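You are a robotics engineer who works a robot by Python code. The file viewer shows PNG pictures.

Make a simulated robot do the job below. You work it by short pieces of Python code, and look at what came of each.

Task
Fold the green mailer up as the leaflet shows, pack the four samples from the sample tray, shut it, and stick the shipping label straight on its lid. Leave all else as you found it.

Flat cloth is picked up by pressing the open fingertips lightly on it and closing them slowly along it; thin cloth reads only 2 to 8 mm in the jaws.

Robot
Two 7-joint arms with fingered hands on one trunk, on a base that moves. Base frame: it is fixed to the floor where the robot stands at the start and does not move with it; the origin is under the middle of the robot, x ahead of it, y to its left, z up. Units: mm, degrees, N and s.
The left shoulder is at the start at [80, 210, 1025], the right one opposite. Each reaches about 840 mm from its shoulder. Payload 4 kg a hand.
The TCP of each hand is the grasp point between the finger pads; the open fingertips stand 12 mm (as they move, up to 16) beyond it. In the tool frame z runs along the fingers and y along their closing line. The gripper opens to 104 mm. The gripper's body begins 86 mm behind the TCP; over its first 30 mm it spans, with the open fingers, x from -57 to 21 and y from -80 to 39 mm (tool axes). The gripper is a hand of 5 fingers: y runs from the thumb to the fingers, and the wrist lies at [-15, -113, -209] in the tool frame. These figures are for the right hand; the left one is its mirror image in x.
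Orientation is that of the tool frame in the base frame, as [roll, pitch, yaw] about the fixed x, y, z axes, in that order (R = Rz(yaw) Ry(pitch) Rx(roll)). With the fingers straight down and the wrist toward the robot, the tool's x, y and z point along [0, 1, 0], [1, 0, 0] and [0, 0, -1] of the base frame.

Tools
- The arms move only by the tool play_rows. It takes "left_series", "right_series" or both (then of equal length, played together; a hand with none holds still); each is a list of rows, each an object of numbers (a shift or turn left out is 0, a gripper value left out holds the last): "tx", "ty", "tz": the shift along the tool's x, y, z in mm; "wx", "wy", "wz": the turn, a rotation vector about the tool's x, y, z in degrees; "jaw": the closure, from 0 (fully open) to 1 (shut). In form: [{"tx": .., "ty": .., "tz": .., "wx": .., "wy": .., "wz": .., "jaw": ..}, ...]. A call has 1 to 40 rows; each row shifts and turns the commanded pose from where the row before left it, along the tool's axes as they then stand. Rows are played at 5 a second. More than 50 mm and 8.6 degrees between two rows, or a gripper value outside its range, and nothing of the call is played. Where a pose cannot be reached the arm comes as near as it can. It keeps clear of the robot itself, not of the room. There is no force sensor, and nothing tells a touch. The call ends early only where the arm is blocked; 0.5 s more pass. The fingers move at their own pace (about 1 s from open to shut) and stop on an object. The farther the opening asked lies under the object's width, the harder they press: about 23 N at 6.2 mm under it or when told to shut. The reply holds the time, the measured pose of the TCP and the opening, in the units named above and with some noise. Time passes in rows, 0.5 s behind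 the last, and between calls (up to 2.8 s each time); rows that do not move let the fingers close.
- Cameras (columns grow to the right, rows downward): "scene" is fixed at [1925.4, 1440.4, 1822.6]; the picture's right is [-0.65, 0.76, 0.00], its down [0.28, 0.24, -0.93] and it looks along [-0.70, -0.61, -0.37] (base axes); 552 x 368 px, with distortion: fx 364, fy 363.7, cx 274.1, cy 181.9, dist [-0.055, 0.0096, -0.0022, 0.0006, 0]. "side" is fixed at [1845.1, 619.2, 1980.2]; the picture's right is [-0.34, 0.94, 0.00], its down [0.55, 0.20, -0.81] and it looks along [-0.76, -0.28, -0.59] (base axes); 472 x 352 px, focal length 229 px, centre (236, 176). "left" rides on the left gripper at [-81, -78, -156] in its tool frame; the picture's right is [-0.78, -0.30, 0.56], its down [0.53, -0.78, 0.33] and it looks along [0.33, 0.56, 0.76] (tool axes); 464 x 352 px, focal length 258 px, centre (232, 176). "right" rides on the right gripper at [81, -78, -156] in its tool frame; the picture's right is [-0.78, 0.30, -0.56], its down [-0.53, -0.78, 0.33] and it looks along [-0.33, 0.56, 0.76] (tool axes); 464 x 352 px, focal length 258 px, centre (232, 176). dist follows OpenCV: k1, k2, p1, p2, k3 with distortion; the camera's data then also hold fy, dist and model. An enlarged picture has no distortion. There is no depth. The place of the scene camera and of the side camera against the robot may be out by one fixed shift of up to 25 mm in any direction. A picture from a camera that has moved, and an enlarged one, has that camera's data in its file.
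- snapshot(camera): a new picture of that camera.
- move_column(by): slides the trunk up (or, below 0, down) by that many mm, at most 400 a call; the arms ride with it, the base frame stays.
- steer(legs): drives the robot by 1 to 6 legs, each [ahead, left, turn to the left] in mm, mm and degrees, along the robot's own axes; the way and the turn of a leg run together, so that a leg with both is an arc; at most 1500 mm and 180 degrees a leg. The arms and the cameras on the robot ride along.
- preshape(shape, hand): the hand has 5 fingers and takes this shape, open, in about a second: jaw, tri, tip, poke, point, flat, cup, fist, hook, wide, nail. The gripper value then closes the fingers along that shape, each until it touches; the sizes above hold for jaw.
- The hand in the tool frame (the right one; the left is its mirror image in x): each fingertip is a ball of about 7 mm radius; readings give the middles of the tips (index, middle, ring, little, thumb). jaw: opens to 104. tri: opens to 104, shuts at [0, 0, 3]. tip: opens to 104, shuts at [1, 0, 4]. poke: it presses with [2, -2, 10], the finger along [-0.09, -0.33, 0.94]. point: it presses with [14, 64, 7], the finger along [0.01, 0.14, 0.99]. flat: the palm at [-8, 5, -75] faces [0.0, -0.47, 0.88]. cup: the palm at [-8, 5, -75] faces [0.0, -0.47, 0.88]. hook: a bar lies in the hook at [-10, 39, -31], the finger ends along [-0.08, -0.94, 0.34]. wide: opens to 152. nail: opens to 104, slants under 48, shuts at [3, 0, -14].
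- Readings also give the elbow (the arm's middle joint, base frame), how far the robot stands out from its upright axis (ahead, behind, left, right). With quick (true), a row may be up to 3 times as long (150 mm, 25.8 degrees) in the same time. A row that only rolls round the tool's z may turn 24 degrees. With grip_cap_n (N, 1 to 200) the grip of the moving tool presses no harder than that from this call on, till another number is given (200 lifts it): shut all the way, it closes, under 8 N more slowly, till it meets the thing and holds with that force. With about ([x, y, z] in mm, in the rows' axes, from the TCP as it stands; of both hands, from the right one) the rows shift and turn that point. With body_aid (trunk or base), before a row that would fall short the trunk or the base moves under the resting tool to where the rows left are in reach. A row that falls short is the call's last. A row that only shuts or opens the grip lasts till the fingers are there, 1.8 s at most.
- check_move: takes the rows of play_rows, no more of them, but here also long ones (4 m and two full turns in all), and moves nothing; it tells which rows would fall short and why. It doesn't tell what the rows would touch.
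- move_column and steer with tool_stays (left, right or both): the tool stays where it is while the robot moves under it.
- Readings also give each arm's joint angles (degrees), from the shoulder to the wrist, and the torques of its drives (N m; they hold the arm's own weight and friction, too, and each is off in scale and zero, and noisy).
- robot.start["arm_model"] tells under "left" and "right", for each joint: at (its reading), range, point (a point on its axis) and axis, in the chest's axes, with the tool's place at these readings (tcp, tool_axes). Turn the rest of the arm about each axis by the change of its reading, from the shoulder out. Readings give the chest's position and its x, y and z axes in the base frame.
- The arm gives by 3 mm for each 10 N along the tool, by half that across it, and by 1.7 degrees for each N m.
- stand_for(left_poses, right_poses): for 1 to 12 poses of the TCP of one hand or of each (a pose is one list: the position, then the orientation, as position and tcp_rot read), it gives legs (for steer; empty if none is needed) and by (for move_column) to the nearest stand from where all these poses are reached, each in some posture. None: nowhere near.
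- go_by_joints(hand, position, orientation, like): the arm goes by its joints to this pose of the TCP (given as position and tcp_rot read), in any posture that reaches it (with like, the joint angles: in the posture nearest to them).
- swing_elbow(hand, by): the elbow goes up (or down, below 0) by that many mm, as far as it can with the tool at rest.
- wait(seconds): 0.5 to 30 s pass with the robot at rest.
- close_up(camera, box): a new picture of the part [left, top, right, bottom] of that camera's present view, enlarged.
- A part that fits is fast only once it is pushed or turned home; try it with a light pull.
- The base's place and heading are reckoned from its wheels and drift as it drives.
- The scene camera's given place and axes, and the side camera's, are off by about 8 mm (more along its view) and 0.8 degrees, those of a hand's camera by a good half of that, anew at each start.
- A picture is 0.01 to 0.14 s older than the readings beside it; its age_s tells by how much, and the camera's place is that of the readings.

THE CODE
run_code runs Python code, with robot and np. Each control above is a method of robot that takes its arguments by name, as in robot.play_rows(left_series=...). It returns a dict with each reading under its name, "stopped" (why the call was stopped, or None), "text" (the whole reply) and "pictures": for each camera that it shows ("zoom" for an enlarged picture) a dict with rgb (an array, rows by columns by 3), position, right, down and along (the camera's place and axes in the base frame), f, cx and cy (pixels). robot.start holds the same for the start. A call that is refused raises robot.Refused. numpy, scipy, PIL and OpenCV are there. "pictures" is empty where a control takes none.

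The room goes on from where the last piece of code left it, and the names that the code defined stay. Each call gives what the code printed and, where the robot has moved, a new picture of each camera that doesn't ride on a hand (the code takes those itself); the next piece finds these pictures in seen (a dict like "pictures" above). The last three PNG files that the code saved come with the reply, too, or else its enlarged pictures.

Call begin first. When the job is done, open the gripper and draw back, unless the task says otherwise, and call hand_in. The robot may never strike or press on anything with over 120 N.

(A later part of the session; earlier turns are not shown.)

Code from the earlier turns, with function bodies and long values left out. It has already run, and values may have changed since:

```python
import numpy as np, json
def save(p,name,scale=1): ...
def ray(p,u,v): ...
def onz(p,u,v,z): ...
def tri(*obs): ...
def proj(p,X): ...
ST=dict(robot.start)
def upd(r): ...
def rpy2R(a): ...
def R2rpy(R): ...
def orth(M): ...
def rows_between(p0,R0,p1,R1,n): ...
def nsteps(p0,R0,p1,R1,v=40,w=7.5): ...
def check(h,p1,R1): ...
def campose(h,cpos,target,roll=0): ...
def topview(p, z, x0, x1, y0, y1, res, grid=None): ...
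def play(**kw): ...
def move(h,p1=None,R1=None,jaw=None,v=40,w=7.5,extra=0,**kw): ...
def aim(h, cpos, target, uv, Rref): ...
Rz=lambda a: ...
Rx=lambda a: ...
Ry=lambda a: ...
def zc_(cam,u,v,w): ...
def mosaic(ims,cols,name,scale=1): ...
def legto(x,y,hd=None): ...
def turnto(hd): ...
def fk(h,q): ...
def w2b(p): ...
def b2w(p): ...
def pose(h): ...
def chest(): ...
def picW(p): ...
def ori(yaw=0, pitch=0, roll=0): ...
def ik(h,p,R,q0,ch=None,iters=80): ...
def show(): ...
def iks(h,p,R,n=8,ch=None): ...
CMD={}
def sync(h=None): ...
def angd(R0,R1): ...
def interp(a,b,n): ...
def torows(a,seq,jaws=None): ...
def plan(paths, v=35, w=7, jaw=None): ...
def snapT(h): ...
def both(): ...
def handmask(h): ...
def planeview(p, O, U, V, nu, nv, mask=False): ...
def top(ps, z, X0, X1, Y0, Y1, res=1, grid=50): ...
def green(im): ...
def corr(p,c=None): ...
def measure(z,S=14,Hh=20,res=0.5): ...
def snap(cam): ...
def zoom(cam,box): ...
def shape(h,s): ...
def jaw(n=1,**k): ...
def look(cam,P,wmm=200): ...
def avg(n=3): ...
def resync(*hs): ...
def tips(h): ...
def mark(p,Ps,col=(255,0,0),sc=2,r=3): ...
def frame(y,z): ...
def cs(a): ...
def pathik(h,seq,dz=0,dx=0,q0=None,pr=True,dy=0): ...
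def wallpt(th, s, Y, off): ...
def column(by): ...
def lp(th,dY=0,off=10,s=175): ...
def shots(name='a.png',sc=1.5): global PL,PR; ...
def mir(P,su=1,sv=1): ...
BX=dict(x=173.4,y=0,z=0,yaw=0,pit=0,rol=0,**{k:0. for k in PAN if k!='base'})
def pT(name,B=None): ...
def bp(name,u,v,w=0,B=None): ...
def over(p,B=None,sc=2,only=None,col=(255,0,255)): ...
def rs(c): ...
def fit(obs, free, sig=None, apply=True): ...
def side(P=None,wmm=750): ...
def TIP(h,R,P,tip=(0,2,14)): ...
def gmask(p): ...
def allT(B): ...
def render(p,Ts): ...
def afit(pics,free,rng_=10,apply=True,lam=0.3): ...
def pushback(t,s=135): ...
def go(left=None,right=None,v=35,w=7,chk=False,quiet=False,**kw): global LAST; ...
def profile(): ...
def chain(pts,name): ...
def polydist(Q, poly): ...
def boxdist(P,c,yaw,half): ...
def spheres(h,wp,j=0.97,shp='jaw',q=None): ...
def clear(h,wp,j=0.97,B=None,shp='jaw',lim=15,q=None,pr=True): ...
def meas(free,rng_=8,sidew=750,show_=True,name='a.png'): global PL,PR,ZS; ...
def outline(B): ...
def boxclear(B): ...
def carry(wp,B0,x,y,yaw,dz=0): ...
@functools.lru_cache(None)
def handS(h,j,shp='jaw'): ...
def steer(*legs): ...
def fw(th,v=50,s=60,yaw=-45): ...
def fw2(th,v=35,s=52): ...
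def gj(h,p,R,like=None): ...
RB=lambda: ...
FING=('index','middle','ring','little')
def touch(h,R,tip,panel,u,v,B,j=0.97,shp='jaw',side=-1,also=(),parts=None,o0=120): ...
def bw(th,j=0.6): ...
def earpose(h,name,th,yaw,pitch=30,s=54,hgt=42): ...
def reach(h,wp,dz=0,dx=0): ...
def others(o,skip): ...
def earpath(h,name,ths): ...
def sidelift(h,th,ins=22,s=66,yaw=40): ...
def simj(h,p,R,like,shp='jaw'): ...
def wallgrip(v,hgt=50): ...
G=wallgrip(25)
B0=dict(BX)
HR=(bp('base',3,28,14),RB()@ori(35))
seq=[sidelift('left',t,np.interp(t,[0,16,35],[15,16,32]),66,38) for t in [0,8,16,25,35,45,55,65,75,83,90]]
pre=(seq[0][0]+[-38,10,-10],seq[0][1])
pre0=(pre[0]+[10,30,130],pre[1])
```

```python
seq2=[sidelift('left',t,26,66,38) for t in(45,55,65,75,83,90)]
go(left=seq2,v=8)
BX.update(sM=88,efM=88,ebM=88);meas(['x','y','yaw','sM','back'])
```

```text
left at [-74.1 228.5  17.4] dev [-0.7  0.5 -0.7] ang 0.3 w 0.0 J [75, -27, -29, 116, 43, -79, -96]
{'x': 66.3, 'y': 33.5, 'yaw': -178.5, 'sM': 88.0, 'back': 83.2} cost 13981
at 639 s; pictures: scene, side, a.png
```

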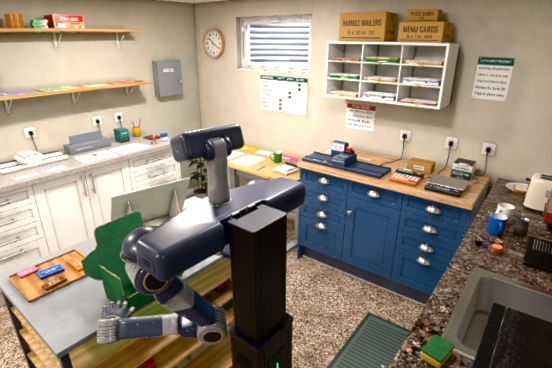

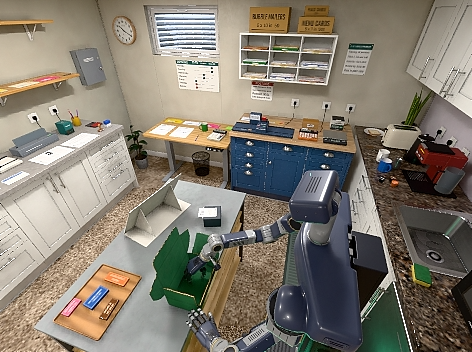

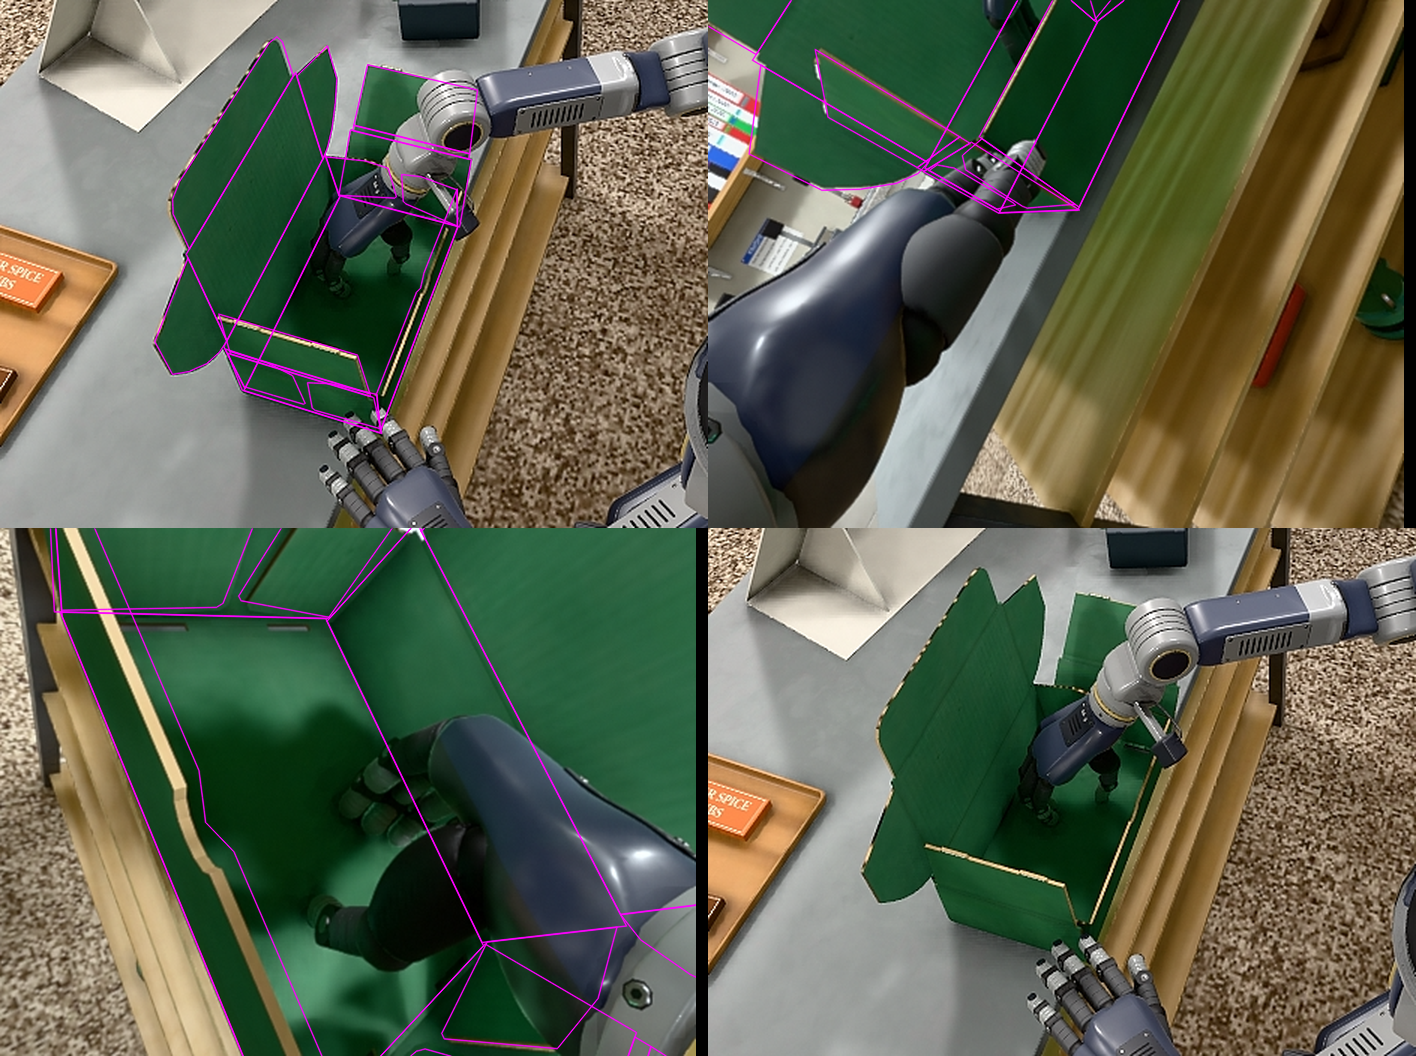

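```python
go(left=[sidelift('left',t,26,66,38) for t in(80,65,50,38)],v=12)
p=CMD['left'][0]
go(left=[(p+[-55,25,0],None),(p+[-40,80,140],RB()@ori(-45,25))],v=25)
shape('left','jaw');jaw(left=0.5)
BX.update(sM=53,efM=80,ebM=82,front=85);meas(['x','y','yaw','sM','back'])
def rollB(n,s,phi,B=None): return dict(B or BX,**{'s'+n:s,'r'+n:phi/2,'i'+n:phi/2,'ef'+n:90,'eb'+n:90})
def rollpose(h,s,phi,si,pitch,j=0.5,u=0):
    n='P' if h=='right' else 'M';sg=1 if n=='P' else -1
    R=RB()@ori(sg*90,pitch);B=rollB(n,s,phi);a=np.interp(j,[0,0.5,0.97],[58,31,6])
    return touch(h,R,(-11*sg,a,7),'i'+n,u,sg*(207+si),B,j,'jaw',parts=FING,o0=40),B
def handhand(a,b):
    n1,P1,r1=a;n2,P2,r2=b;D=np.linalg.norm(P1[:,None]-P2[None],axis=-1)-r1[:,None]-r2[None];i,k=np.unravel_index(D.argmin(),D.shape);return round(float(D.min())),str(n1[i]),str(n2[k])
RT=[(42,0,50,55),(53,0,50,55),(65,0,50,55),(78,0,50,52),(90,0,50,48),(90,20,50,42),(90,40,50,35),(90,60,48,28),(90,80,46,20),(90,95,46,16),(90,110,48,15),(90,125,53,13),(90,140,62,10)]
seq=[]
for r_ in RT:
    w_,B=rollpose('left',*r_);seq.append(w_);print(r_,round(reach('left',w_)),handhand(spheres('left',w_,0.5),spheres('right',CMD['right'],0.55)),end='');clear('left',w_,0.5,B,lim=12)
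```

```text
left at [-63.5 260.9 -34.7] dev [ 0.3 -0.2  0.6] ang 0.4 w 0.0 J [80, -16, -24, 95, 60, -84, -104]
left at [-104.5  340.5  108.1] dev [-0.7 -0.7  3.4] ang 0.3 w 0.0 J [80, 7, -18, 108, 70, -111, -74]
left w 50.9 tips [[-5.4, 32.8, 4.3], [11.4, 33.1, 3.5], [27.6, 34.3, -0.5], [42.9, 36.2, -11.9], [-0.7, -33.6, 3.0]]
{'x': 66.3, 'y': 34.1, 'yaw': -178.5, 'sM': 51.8, 'back': 83.2} cost 13743
(42, 0, 50, 55) 614 (223, 'middle', 'index')    left [ 48.3 295.9  54.6] {'iM': (0.0, 'middle')}
(53, 0, 50, 55) 593 (205, 'middle', 'index')    left [ 48.9 276.4  78.6] {'iM': (0.0, 'middle')}
(65, 0, 50, 55) 571 (182, 'middle', 'index')    left [ 49.6 250.3  98.9] {'iM': (0.0, 'middle')}
(78, 0, 50, 52) 545 (154, 'middle', 'index')    left [ 50.4 219.4 114.4] {'iM': (0.0, 'middle')}
(90, 0, 50, 48) 523 (128, 'middle', 'index')    left [ 51.2 190.1 121.9] {'iM': (0.0, 'index')}
(90, 20, 50, 42) 503 (110, 'middle', 'palm')    left [ 51.6 172.8 125.2] {'iM': (0.0, 'index')}
(90, 40, 50, 35) 486 (91, 'middle', 'palm')    left [ 52.1 156.4 122.8] {'iM': (0.0, 'index')}
(90, 60, 48, 28) 475 (74, 'middle', 'palm')    left [ 52.4 144.3 113.8] {'sM': (8.8, 'thumb'), 'rM': (8.7, 'thumb'), 'iM': (0.0, 'index')}
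(90, 80, 46, 20) 465 (59, 'middle', 'palm')    left [ 52.6 137.3 102.6] {'efM': (9.9, 'thumb'), 'sM': (2.4, 'thumb'), 'rM': (2.7, 'thumb'), 'iM': (0.0, 'middle')}
(90, 95, 46, 16) 463 (49, 'middle', 'palm')    left [ 52.7 133.7  92.4] {'efM': (3.4, 'thumb'), 'sM': (0.0, 'thumb'), 'rM': (3.5, 'thumb'), 'iM': (0.0, 'middle')}
(90, 110, 48, 15) 465 (42, 'middle', 'index')    left [ 52.7 131.4  79.3] {'efM': (0.2, 'thumb'), 'sM': (-2.0, 'thumb'), 'rM': (7.2, 'thumb'), 'iM': (0.0, 'middle')}
(90, 125, 53, 13) 468 (38, 'middle', 'index')    left [ 52.7 130.3  64.5] {'efM': (-0.4, 'thumb'), 'ebM': (11.7, 'thumb'), 'sM': (-2.6, 'thumb'), 'rM': (10.4, 'thumb'), 'iM': (0.0, 'middle')}
(90, 140, 62, 10) 471 (37, 'middle', 'index')    left [ 52.7 131.6  46.5] {'efM': (1.6, 'thumb'), 'ebM': (10.9, 'thumb'), 'sM': (-0.6, 'thumb'), 'iM': (0.0, 'middle')}
at 646 s; pictures: scene, side, a.png
```

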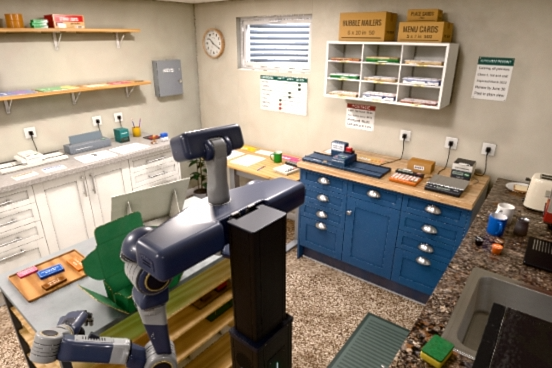

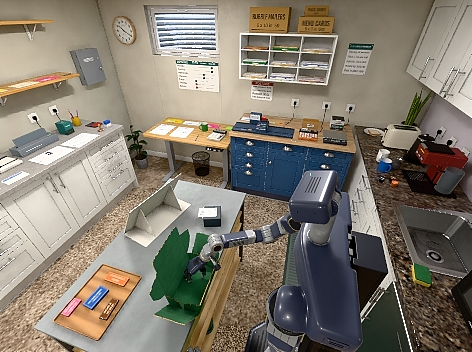

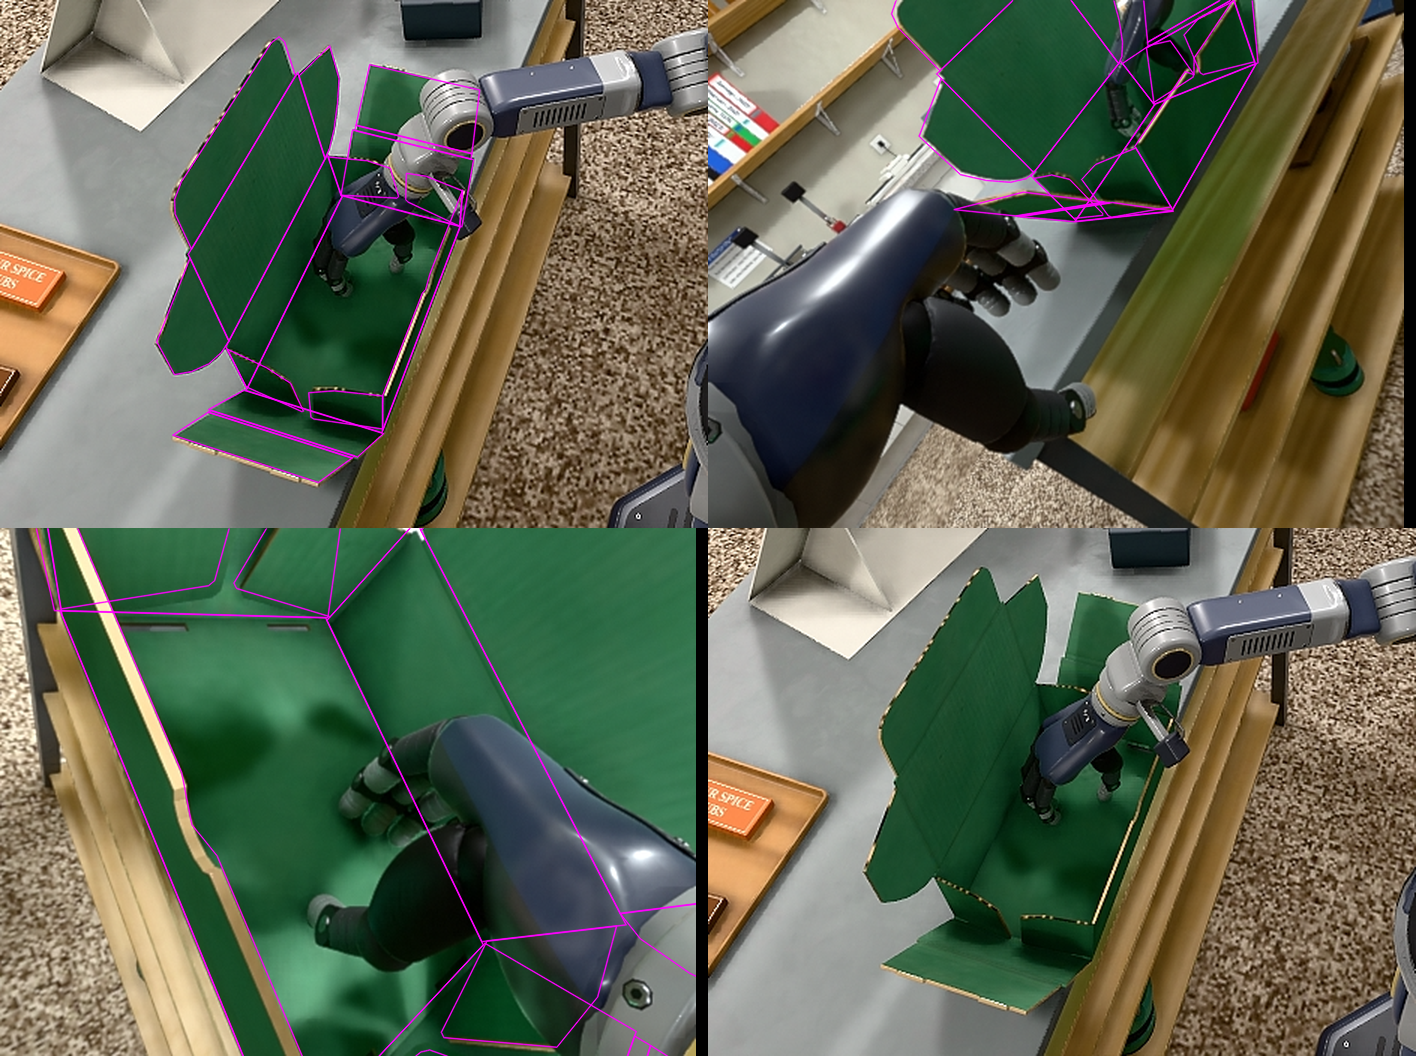

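```python
def rollpose(h,s,phi,si,pitch,j=0.44,u=0,yaw=90):
    n='P' if h=='right' else 'M';sg=1 if n=='P' else -1
    R=RB()@ori(sg*yaw,pitch);B=rollB(n,s,phi);a=np.interp(j,[0,0.5,0.97],[58,31,6])
    return touch(h,R,(-11*sg,a,7),'i'+n,u,sg*(207+si),B,j,'jaw',parts=FING,o0=40),B
def rollfit(h,phi,pitch,j=0.44,gap=0.5):
    n='P' if h=='right' else 'M';best=None
    for si in np.arange(40,69,1.5):
        w_,B=rollpose(h,90,phi,si,pitch,j);nm,P,r=spheres(h,w_,j);T=pT('s'+n,B);Q=((P-T[:3,3])@T[:3,:3])[nm=='thumb']
        g=(-Q[:,2]-2.5-r[nm=='thumb'])[np.abs(Q[:,1])<203]
        if len(g) and g.min()>=gap:best=(w_,B,si)
    return best
def rollseq(h):
    out=[]
    for s,phi,si,pit,yw in[(40,0,52,52,62),(53,0,52,52,66),(65,0,52,52,74),(78,0,52,50,83),(90,0,52,46,90),(90,20,52,42,90),(90,40,52,35,90),(90,60,52,28,90),(90,78,52,21,90)]:
        w_,B=rollpose(h,s,phi,si,pit,yaw=yw);out.append((w_,B,phi,si))
    for phi,pit in[(92,17),(105,15),(118,13),(130,11),(140,9)]:
        w_,B,si=rollfit(h,phi,pit);out.append((w_,B,phi,si))
    return out
RS=rollseq('left')
for w_,B,phi,si in RS:print(phi,si,round(reach('left',w_)),end='');clear('left',w_,0.44,B,lim=8)
pre=(RS[0][0][0]+[-30,20,10],RS[0][0][1]);pre0=(pre[0]+[-110,10,30],pre[1])
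for w_ in interp(CMD['left'],pre0,2)+interp(pre0,pre,3):clear('left',w_,0.44,lim=15)
if go(left=[pre0,pre]+[r[0] for r in RS],chk=True):
    jaw(left=0.44);go(left=[pre0,pre],v=25);go(left=[r[0] for r in RS[:10]],v=8,w=3)
    BX.update(RS[9][1]);meas(['x','y','yaw'])
```

```text
0 52 519    left [ 37.1 295.8  48.8] {'iM': (0.0, 'middle')}
0 52 504    left [ 39.1 273.7  78.8] {'iM': (0.0, 'middle')}
0 52 509    left [ 42.6 250.1  99.4] {'iM': (0.0, 'middle')}
0 52 516    left [ 47.1 220.8 114.8] {'iM': (0.0, 'index')}
0 52 519    left [ 51.1 193.1 122.5] {'iM': (0.0, 'index')}
20 52 504    left [ 51.6 174.6 125. ] {'iM': (0.0, 'index')}
40 52 487    left [ 52.  157.8 122.5] {'iM': (0.0, 'index')}
60 52 474    left [ 52.4 143.7 114.3] {'iM': (0.0, 'index')}
78 52 466    left [ 52.6 135.1 103.7] {'sM': (3.0, 'thumb'), 'rM': (3.3, 'thumb'), 'iM': (0.0, 'middle')}
92 50.5 463    left [ 52.7 132.8  93.3] {'efM': (5.1, 'thumb'), 'sM': (2.0, 'thumb'), 'rM': (5.1, 'thumb'), 'iM': (0.0, 'middle')}
105 50.5 464    left [ 52.7 131.8  82.3] {'efM': (3.8, 'thumb'), 'sM': (1.6, 'thumb'), 'iM': (0.0, 'middle')}
118 53.5 466    left [ 52.7 130.9  70. ] {'efM': (3.4, 'thumb'), 'sM': (1.2, 'thumb'), 'iM': (0.0, 'middle')}
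130 59.5 469    left [ 52.7 130.5  56.3] {'efM': (3.5, 'thumb'), 'sM': (1.3, 'thumb'), 'iM': (0.0, 'middle')}
140 68.5 472    left [ 52.7 130.6  41.6] {'efM': (4.0, 'thumb'), 'sM': (1.8, 'thumb'), 'iM': (0.0, 'middle')}
    left [-103.3  333.5   96.8] {}
    left [-102.9  325.8   88.8] {}
    left [-66.2 322.5  78.8] {}
    left [-29.5 319.1  68.8] {}
    left [  7.1 315.8  58.8] {}
CHK every row is in reach
left w 56.1 tips [[-6.8, 35.9, 4.1], [10.8, 36.7, 3.8], [28.2, 36.0, -0.7], [42.1, 38.9, -11.8], [-0.1, -36.4, 3.7]]
left at [  7.1 314.6  59.9] dev [-0.1 -1.1  1.1] ang 0.3 w 56.3 J [69, 26, -35, 58, 102, -98, -101]
left at [ 54.  133.2  93.5] dev [1.4 0.4 0.2] ang 0.3 w 57.6 J [40, 45, -52, 72, 86, -86, -73]
{'x': 66.3, 'y': 34.1, 'yaw': -178.5} cost 17266
at 657 s; pictures: scene, side, a.png
```

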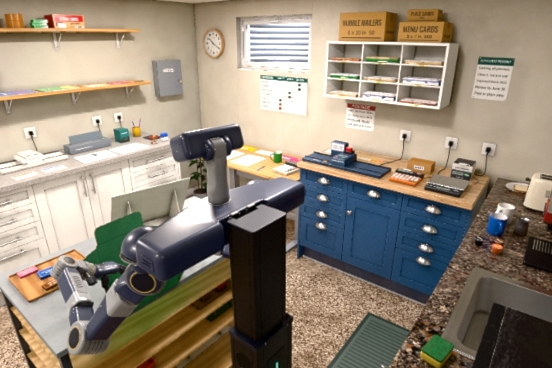

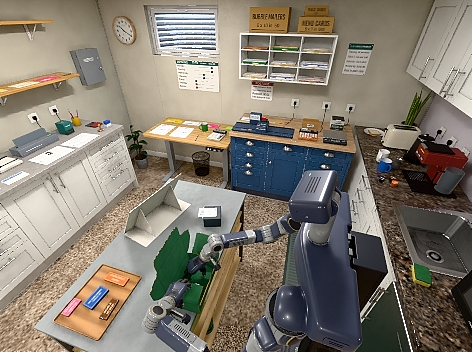

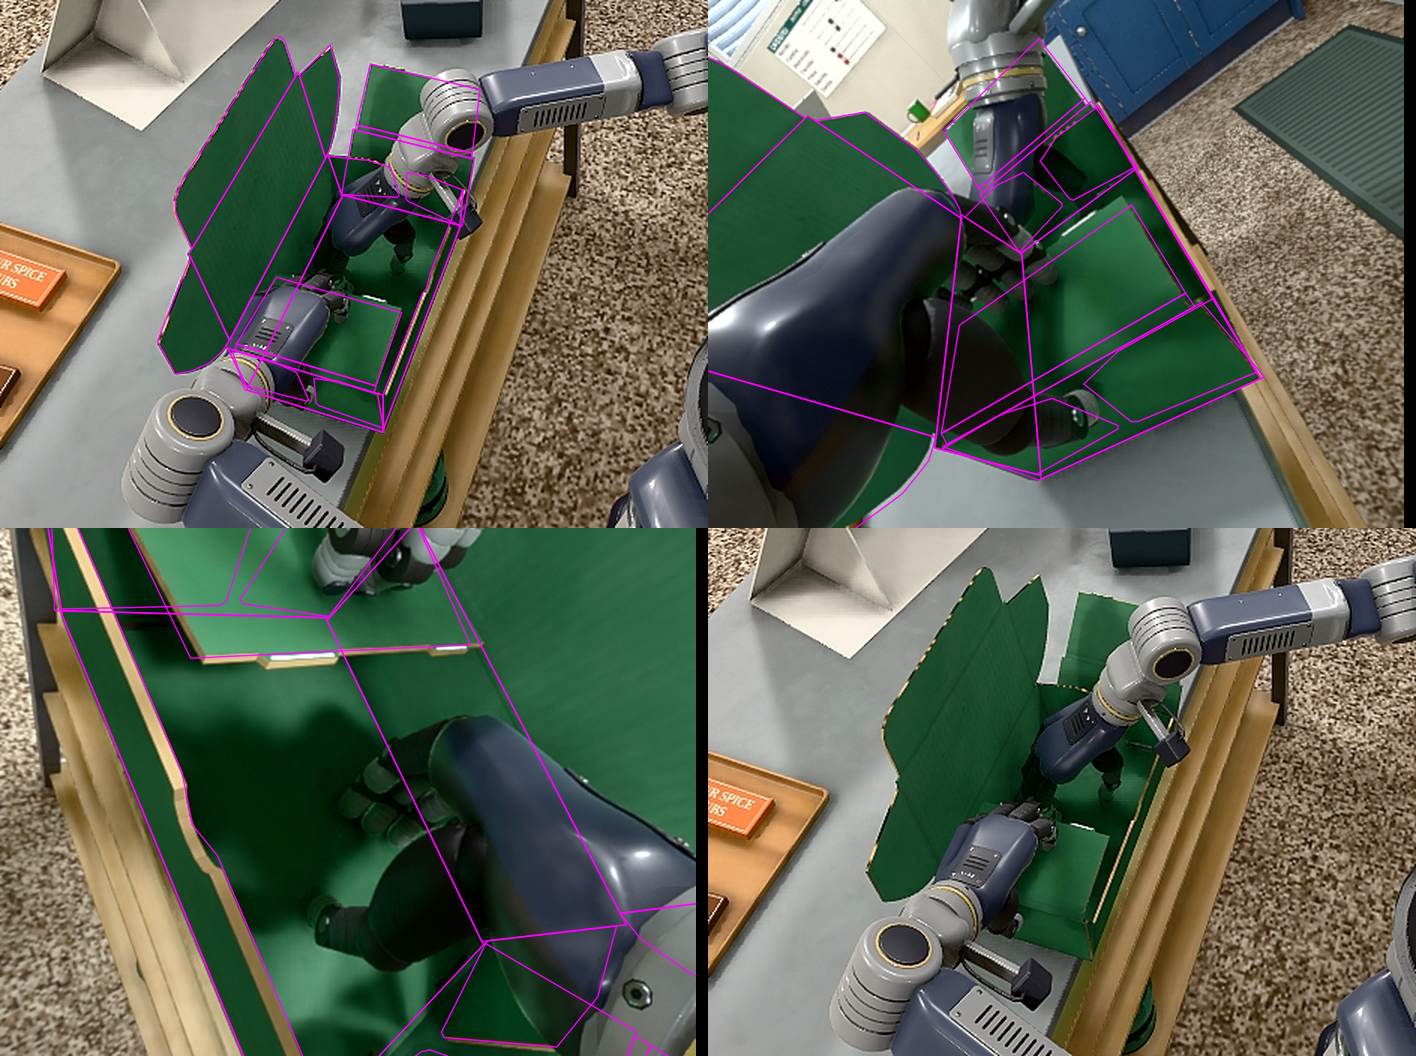

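```python
go(left=[r[0] for r in RS[10:13]],v=6,w=3)
BX.update(RS[12][1]);meas(['x','y','yaw']);print(ST['left_fingertips'])
```

```text
left at [ 52.5 131.   58.3] dev [-0.3  0.5  2. ] ang 0.4 w 57.7 J [38, 44, -55, 71, 80, -83, -74]
{'x': 66.0, 'y': 34.6, 'yaw': -178.7} cost 17874
[[-6.8, 35.9, 4.1], [9.7, 36.9, 4.9], [27.1, 36.3, 0.5], [42.1, 38.9, -11.8], [-0.6, -36.8, 2.9]]
at 659 s; pictures: scene, side, a.png
```

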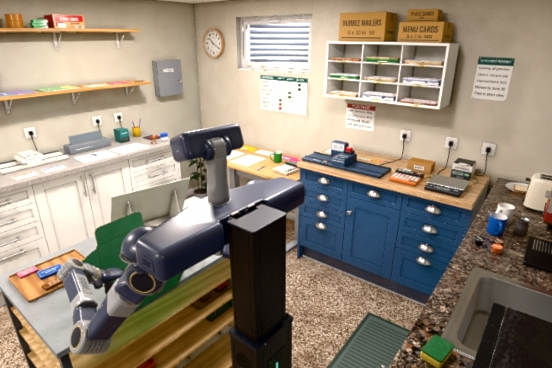

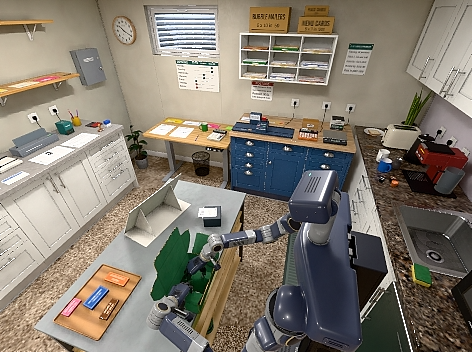

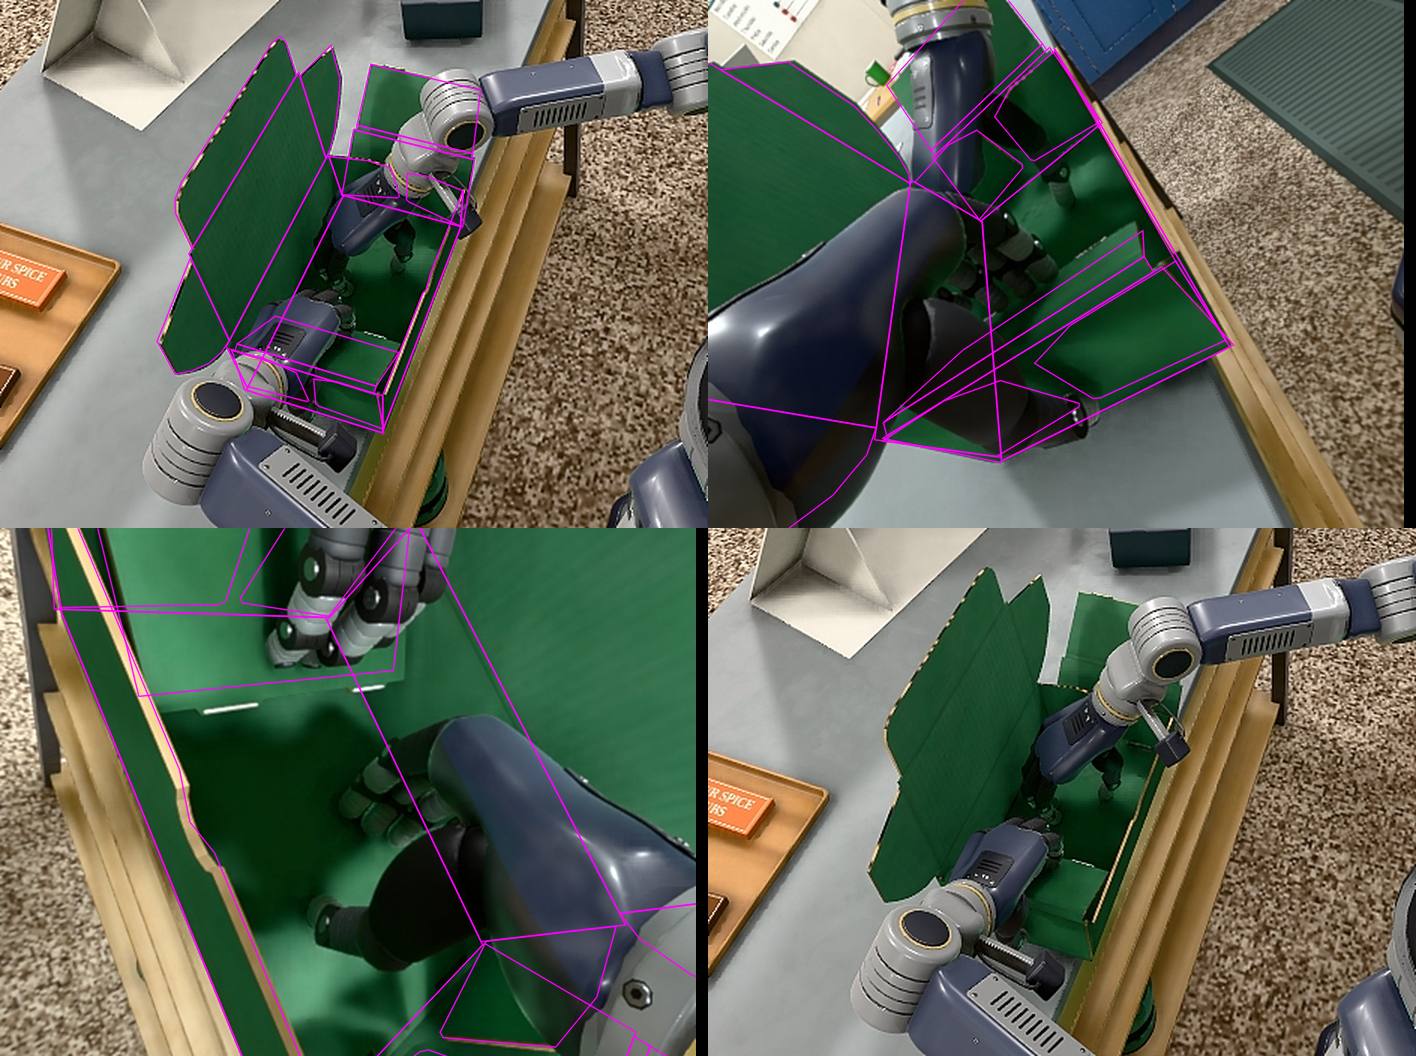

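```python
def thumbgap(h,w_,B,j):
    n='P' if h=='right' else 'M';nm,P,r=spheres(h,w_,j);T=pT('s'+n,B);Q=((P-T[:3,3])@T[:3,:3])[nm=='thumb']
    return (-Q[:,2]-2.5-r[nm=='thumb'])[np.abs(Q[:,1])<203].min()
def squeezeseq(h,si=55):
    out=[]
    for j,pit in[(0.52,9),(0.60,7),(0.68,5),(0.76,3),(0.83,1),(0.88,0)]:
        for phi in np.arange(125,181,1.):
            w_,B=rollpose(h,90,phi,si,pit,j)
            if thumbgap(h,w_,B,j)>=0.3:break
        out.append((w_,B,phi,j))
    return out
SQ=squeezeseq('left')
for w_,B,phi,j in SQ:print(phi,j,end='');clear('left',w_,j,B,lim=6)
for w_,B,phi,j in SQ[:3]:
    a=CMD['left'];go(left=[(*x,j) for x in interp(a,w_,3)],v=20);print('  ',ST['left_fingertips'])
BX.update(SQ[2][1]);meas(['x','y','yaw'])
```

```text
138.0 0.52    left [ 52.6 134.4  54.2] {'efM': (3.0, 'thumb'), 'sM': (0.8, 'thumb'), 'iM': (0.0, 'middle')}
150.0 0.6    left [ 52.5 137.9  46.7] {'efM': (2.7, 'thumb'), 'sM': (0.5, 'thumb'), 'iM': (0.0, 'middle')}
161.0 0.68    left [ 52.4 142.2  41.2] {'efM': (3.1, 'thumb'), 'sM': (0.9, 'thumb'), 'iM': (0.0, 'middle')}
170.0 0.76    left [ 52.3 145.6  38. ] {'efM': (2.6, 'thumb'), 'sM': (0.4, 'thumb'), 'iM': (0.0, 'middle')}
178.0 0.83    left [ 52.3 149.1  36.1] {'efM': (2.6, 'thumb'), 'sM': (0.4, 'thumb'), 'iM': (0.0, 'middle')}
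180.0 0.88    left [ 52.3 148.3  35.8] {'efM': (-0.8, 'thumb'), 'sM': (-3.0, 'thumb'), 'iM': (0.0, 'middle')}
left at [ 53.3 134.   55.8] dev [ 0.7 -0.3  1.6] ang 0.2 w 50.6 J [38, 44, -56, 71, 79, -83, -73]
   [[-6.3, 31.3, 3.9], [11.3, 32.1, 3.9], [28.0, 32.9, 0.3], [43.2, 32.9, -12.6], [-0.7, -33.3, 3.7]]
left at [ 53.2 136.8  48.2] dev [ 0.7 -1.1  1.5] ang 0.3 w 37.5 J [38, 45, -58, 71, 78, -82, -72]
   [[-6.3, 26.2, 4.4], [11.9, 25.5, 4.6], [27.6, 25.9, 0.0], [43.3, 23.6, -11.8], [0.0, -24.1, 1.9]]
left at [ 51.9 141.6  42.4] dev [-0.5 -0.6  1.2] ang 0.3 w 31.1 J [39, 45, -58, 71, 77, -82, -71]
   [[-5.9, 21.3, 3.6], [11.0, 22.1, 2.8], [26.5, 21.4, 0.2], [43.3, 19.9, -12.3], [0.0, -20.3, 2.0]]
{'x': 66.3, 'y': 35.4, 'yaw': -179.0} cost 17828
at 663 s; pictures: scene, side, a.png
```

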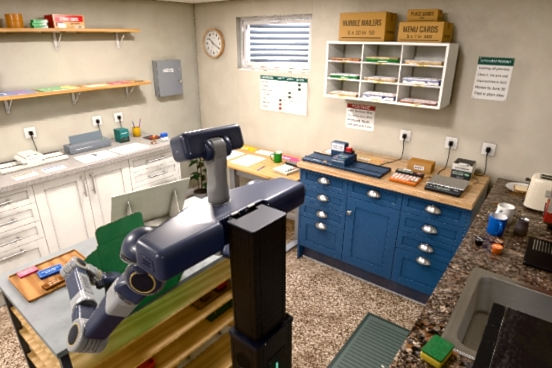

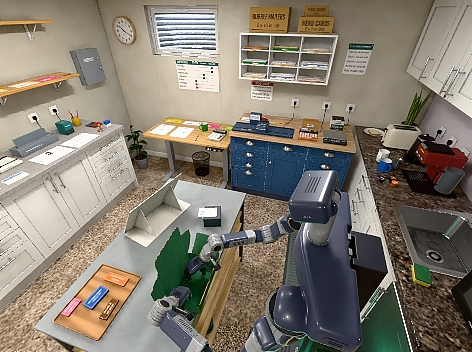

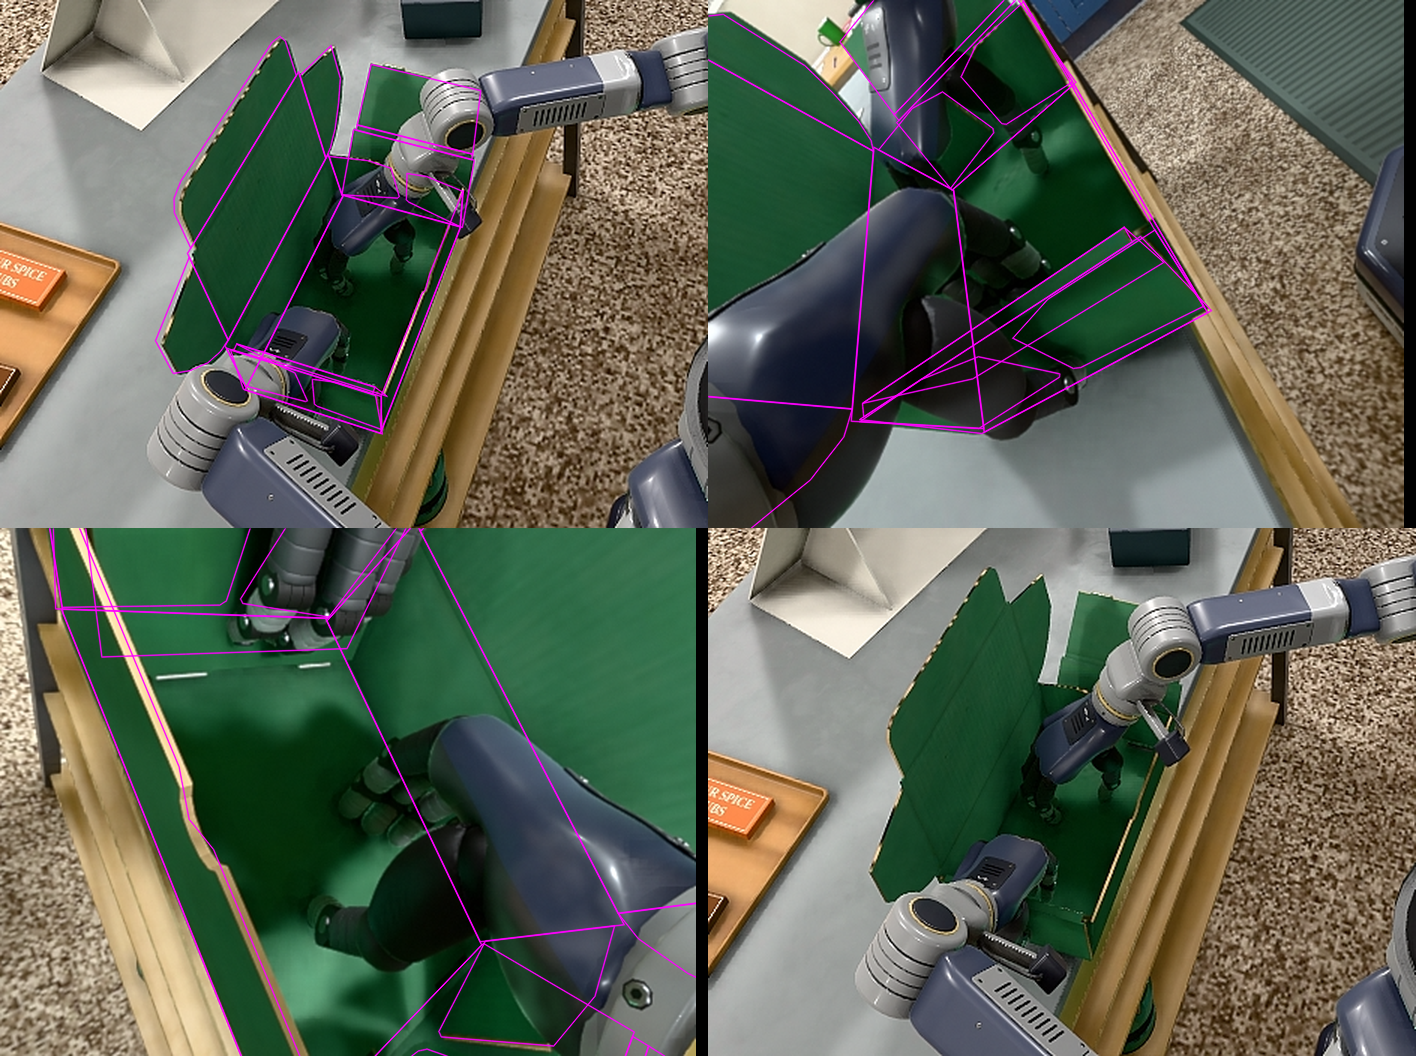

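```python
for w_,B,phi,j in SQ[3:5]:
    a=CMD['left'];go(left=[(*x,j) for x in interp(a,w_,3)],v=20);print('  ',ST['left_fingertips'])
z1=look('right',bp('base',0,-112,15),170)
go(left=(CMD['left'][0]+[0,1.5,-2],None));jaw(2,left=1,cap=25)
z2=look('right',bp('base',0,-112,15),170)
mosaic([z1,z2],2,'b.png',1.5)
BX.update(rM=90,iM=90);meas(['x','y','yaw','back'])
```

```text
left at [ 52.9 144.   40.8] dev [ 0.6 -1.6  2.8] ang 0.2 w 22.4 J [38, 46, -59, 71, 75, -82, -71]
   [[-6.5, 18.3, 4.0], [11.2, 18.3, 2.7], [27.2, 18.1, 0.0], [42.8, 17.0, -11.4], [-0.4, -16.3, 1.5]]
left at [ 52.1 145.8  40.1] dev [-0.2 -3.4  4. ] ang 0.6 w 20.0 J [38, 46, -60, 71, 74, -83, -70]
   [[-6.5, 18.3, 4.0], [11.0, 18.3, 4.1], [28.0, 18.3, 0.1], [42.9, 15.4, -11.9], [-0.8, -14.2, 2.0]]
left at [ 52.1 146.2  39.7] dev [-0.1 -4.5  5.6] ang 0.7 w 21.9 J [38, 46, -60, 71, 74, -83, -70]
left w 18.8 tips [[-6.1, 16.3, 3.1], [10.1, 15.9, 2.5], [26.8, 16.0, -0.5], [43.7, 14.1, -12.7], [-0.8, -10.4, 0.4]]
{'x': 66.5, 'y': 35.4, 'yaw': -178.6, 'back': 85.0} cost 16143
at 667 s; pictures: scene, side, b.png, a.png
```

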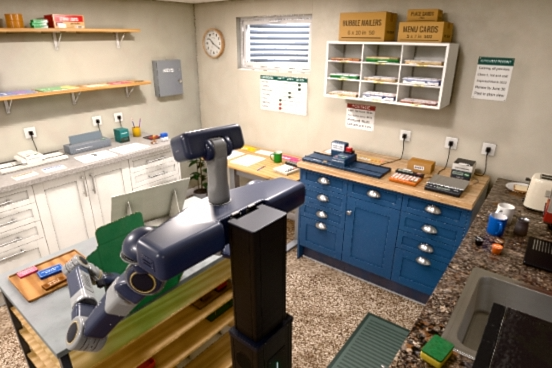

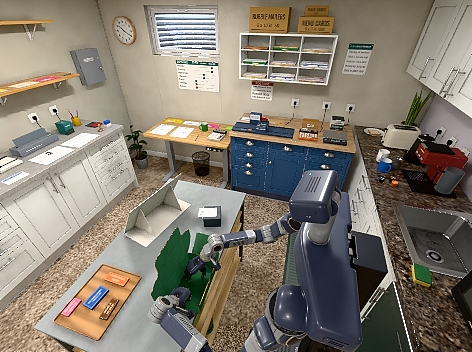

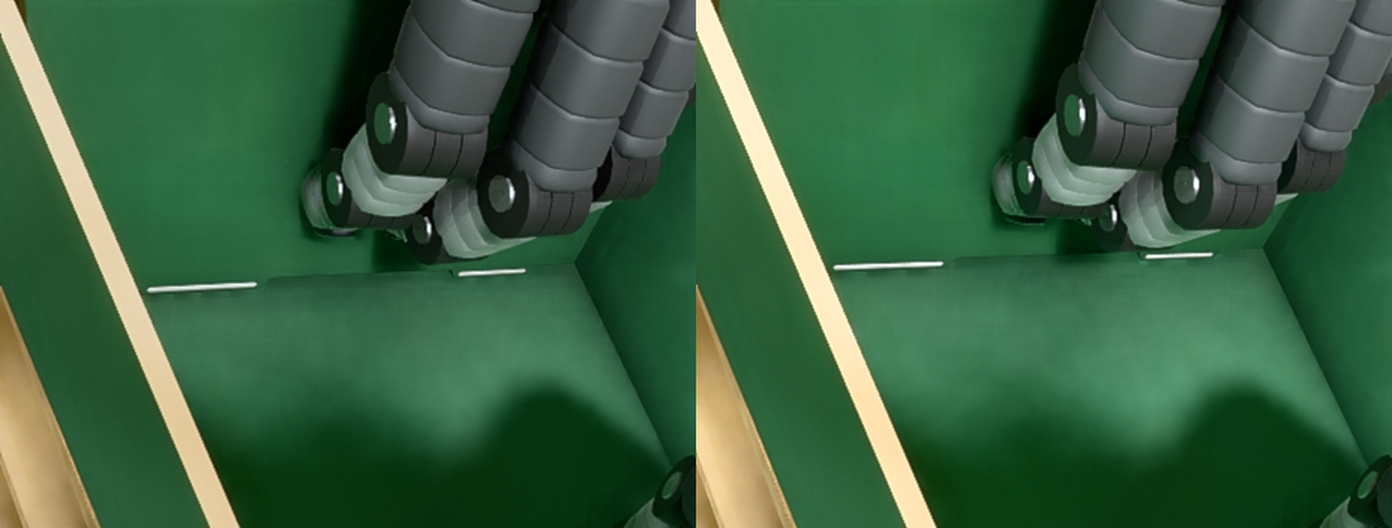

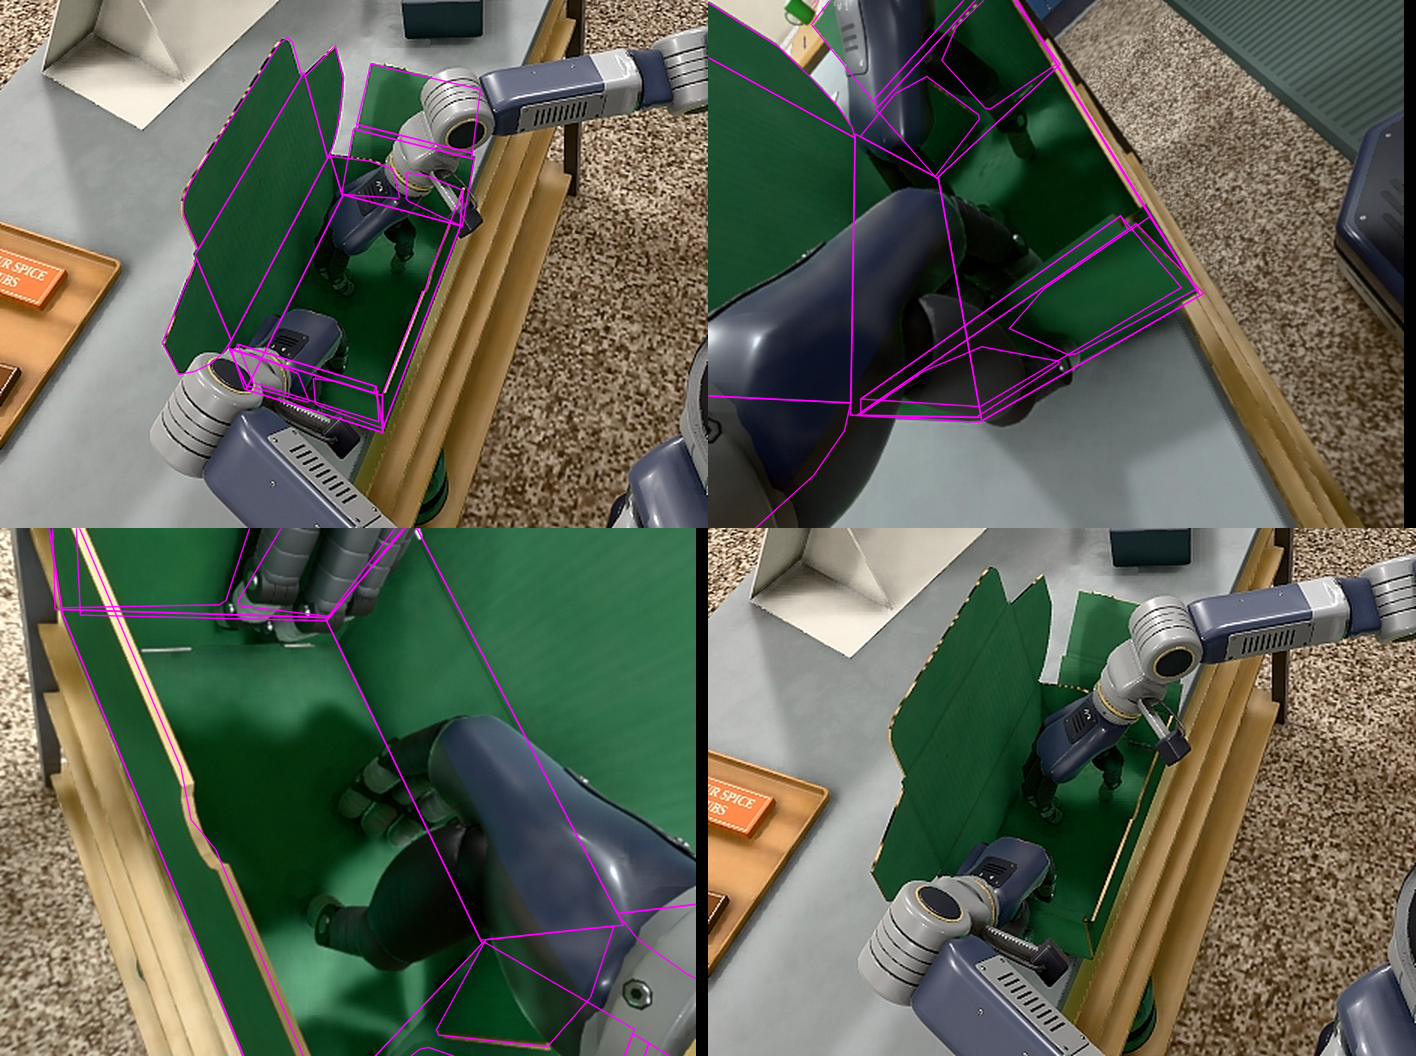

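```python
p=CMD['left'][0]
go(left=([p[0],p[1],38.5],None));jaw(2,left=1)
z1=look('right',bp('base',0,-112,15),170)
go(left=([p[0],p[1]+1,42.5],None));jaw(2,left=1)
z2=look('right',bp('base',0,-112,15),170)
mosaic([z1,z2],2,'b.png',1.5)
```

```text
left at [ 52.6 150.3  39.6] dev [ 0.4 -0.4  1.1] ang 0.3 w 15.1 J [38, 46, -60, 71, 74, -83, -70]
left w 10.9 tips [[-4.6, 10.2, 2.7], [10.9, 11.2, 1.8], [27.0, 12.1, -1.1], [42.3, 10.6, -11.4], [0.0, -8.1, 1.0]]
left at [ 52.  150.9  39.3] dev [-0.3 -0.7 -3.2] ang 0.5 w 10.4 J [38, 46, -60, 72, 74, -84, -69]
left w 9.9 tips [[-5.0, 11.0, 3.6], [11.3, 10.4, 2.9], [27.0, 12.1, -1.1], [43.2, 11.2, -11.6], [0.0, -8.1, 1.0]]
at 669 s; pictures: scene, side, b.png
```

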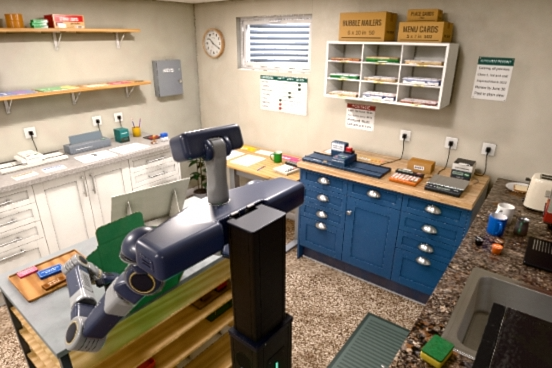

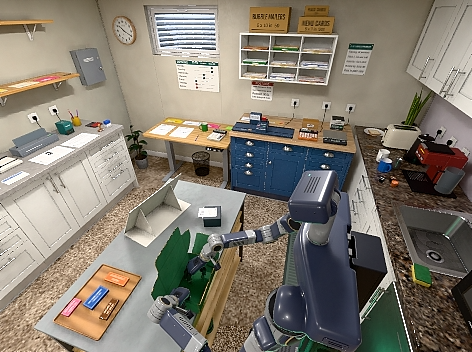

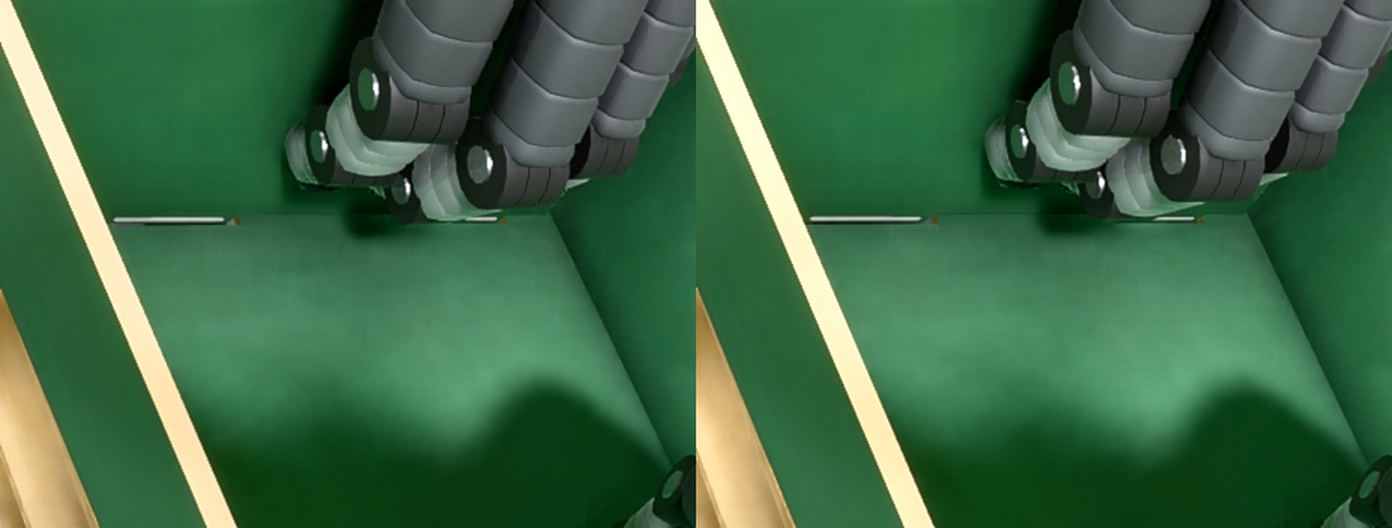

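```python
p=CMD['left'][0]
go(left=([p[0],p[1],34],None),v=3)
z0_=look('right',bp('base',0,-112,5),130)
go(left=([p[0],p[1],38.5],None),v=3)
jaw(left=0.85);jaw(left=0.75);jaw(left=0.6)
z1=look('right',bp('base',0,-112,5),130)
mosaic([z0_,z1],2,'b.png',1.5)
meas(['x','y','yaw','back'])
```

```text
left at [ 51.8 149.7  39.2] dev [-0.5 -1.9  5.2] ang 0.4 w 9.9 J [38, 46, -60, 71, 74, -83, -70]
left at [ 52.2 149.2  39.6] dev [-0.1 -2.4  1.1] ang 0.5 w 9.0 J [38, 46, -59, 71, 74, -83, -70]
left w 15.7 tips [[-8.5, 13.9, 3.0], [10.6, 13.3, 2.7], [27.3, 14.2, -0.9], [43.1, 13.2, -12.3], [-0.1, -11.4, 2.1]]
left w 25.5 tips [[-5.9, 20.1, 4.3], [9.7, 20.0, 4.0], [27.4, 20.7, 0.1], [43.1, 22.9, -12.1], [0.1, -21.0, 2.2]]
left w 39.7 tips [[-6.1, 27.7, 4.2], [10.4, 27.8, 3.9], [27.7, 27.5, 0.1], [42.2, 29.6, -12.0], [0.2, -28.4, 3.0]]
{'x': 66.1, 'y': 34.7, 'yaw': -178.3, 'back': 85.0} cost 15847
at 673 s; pictures: scene, side, b.png, a.png
```

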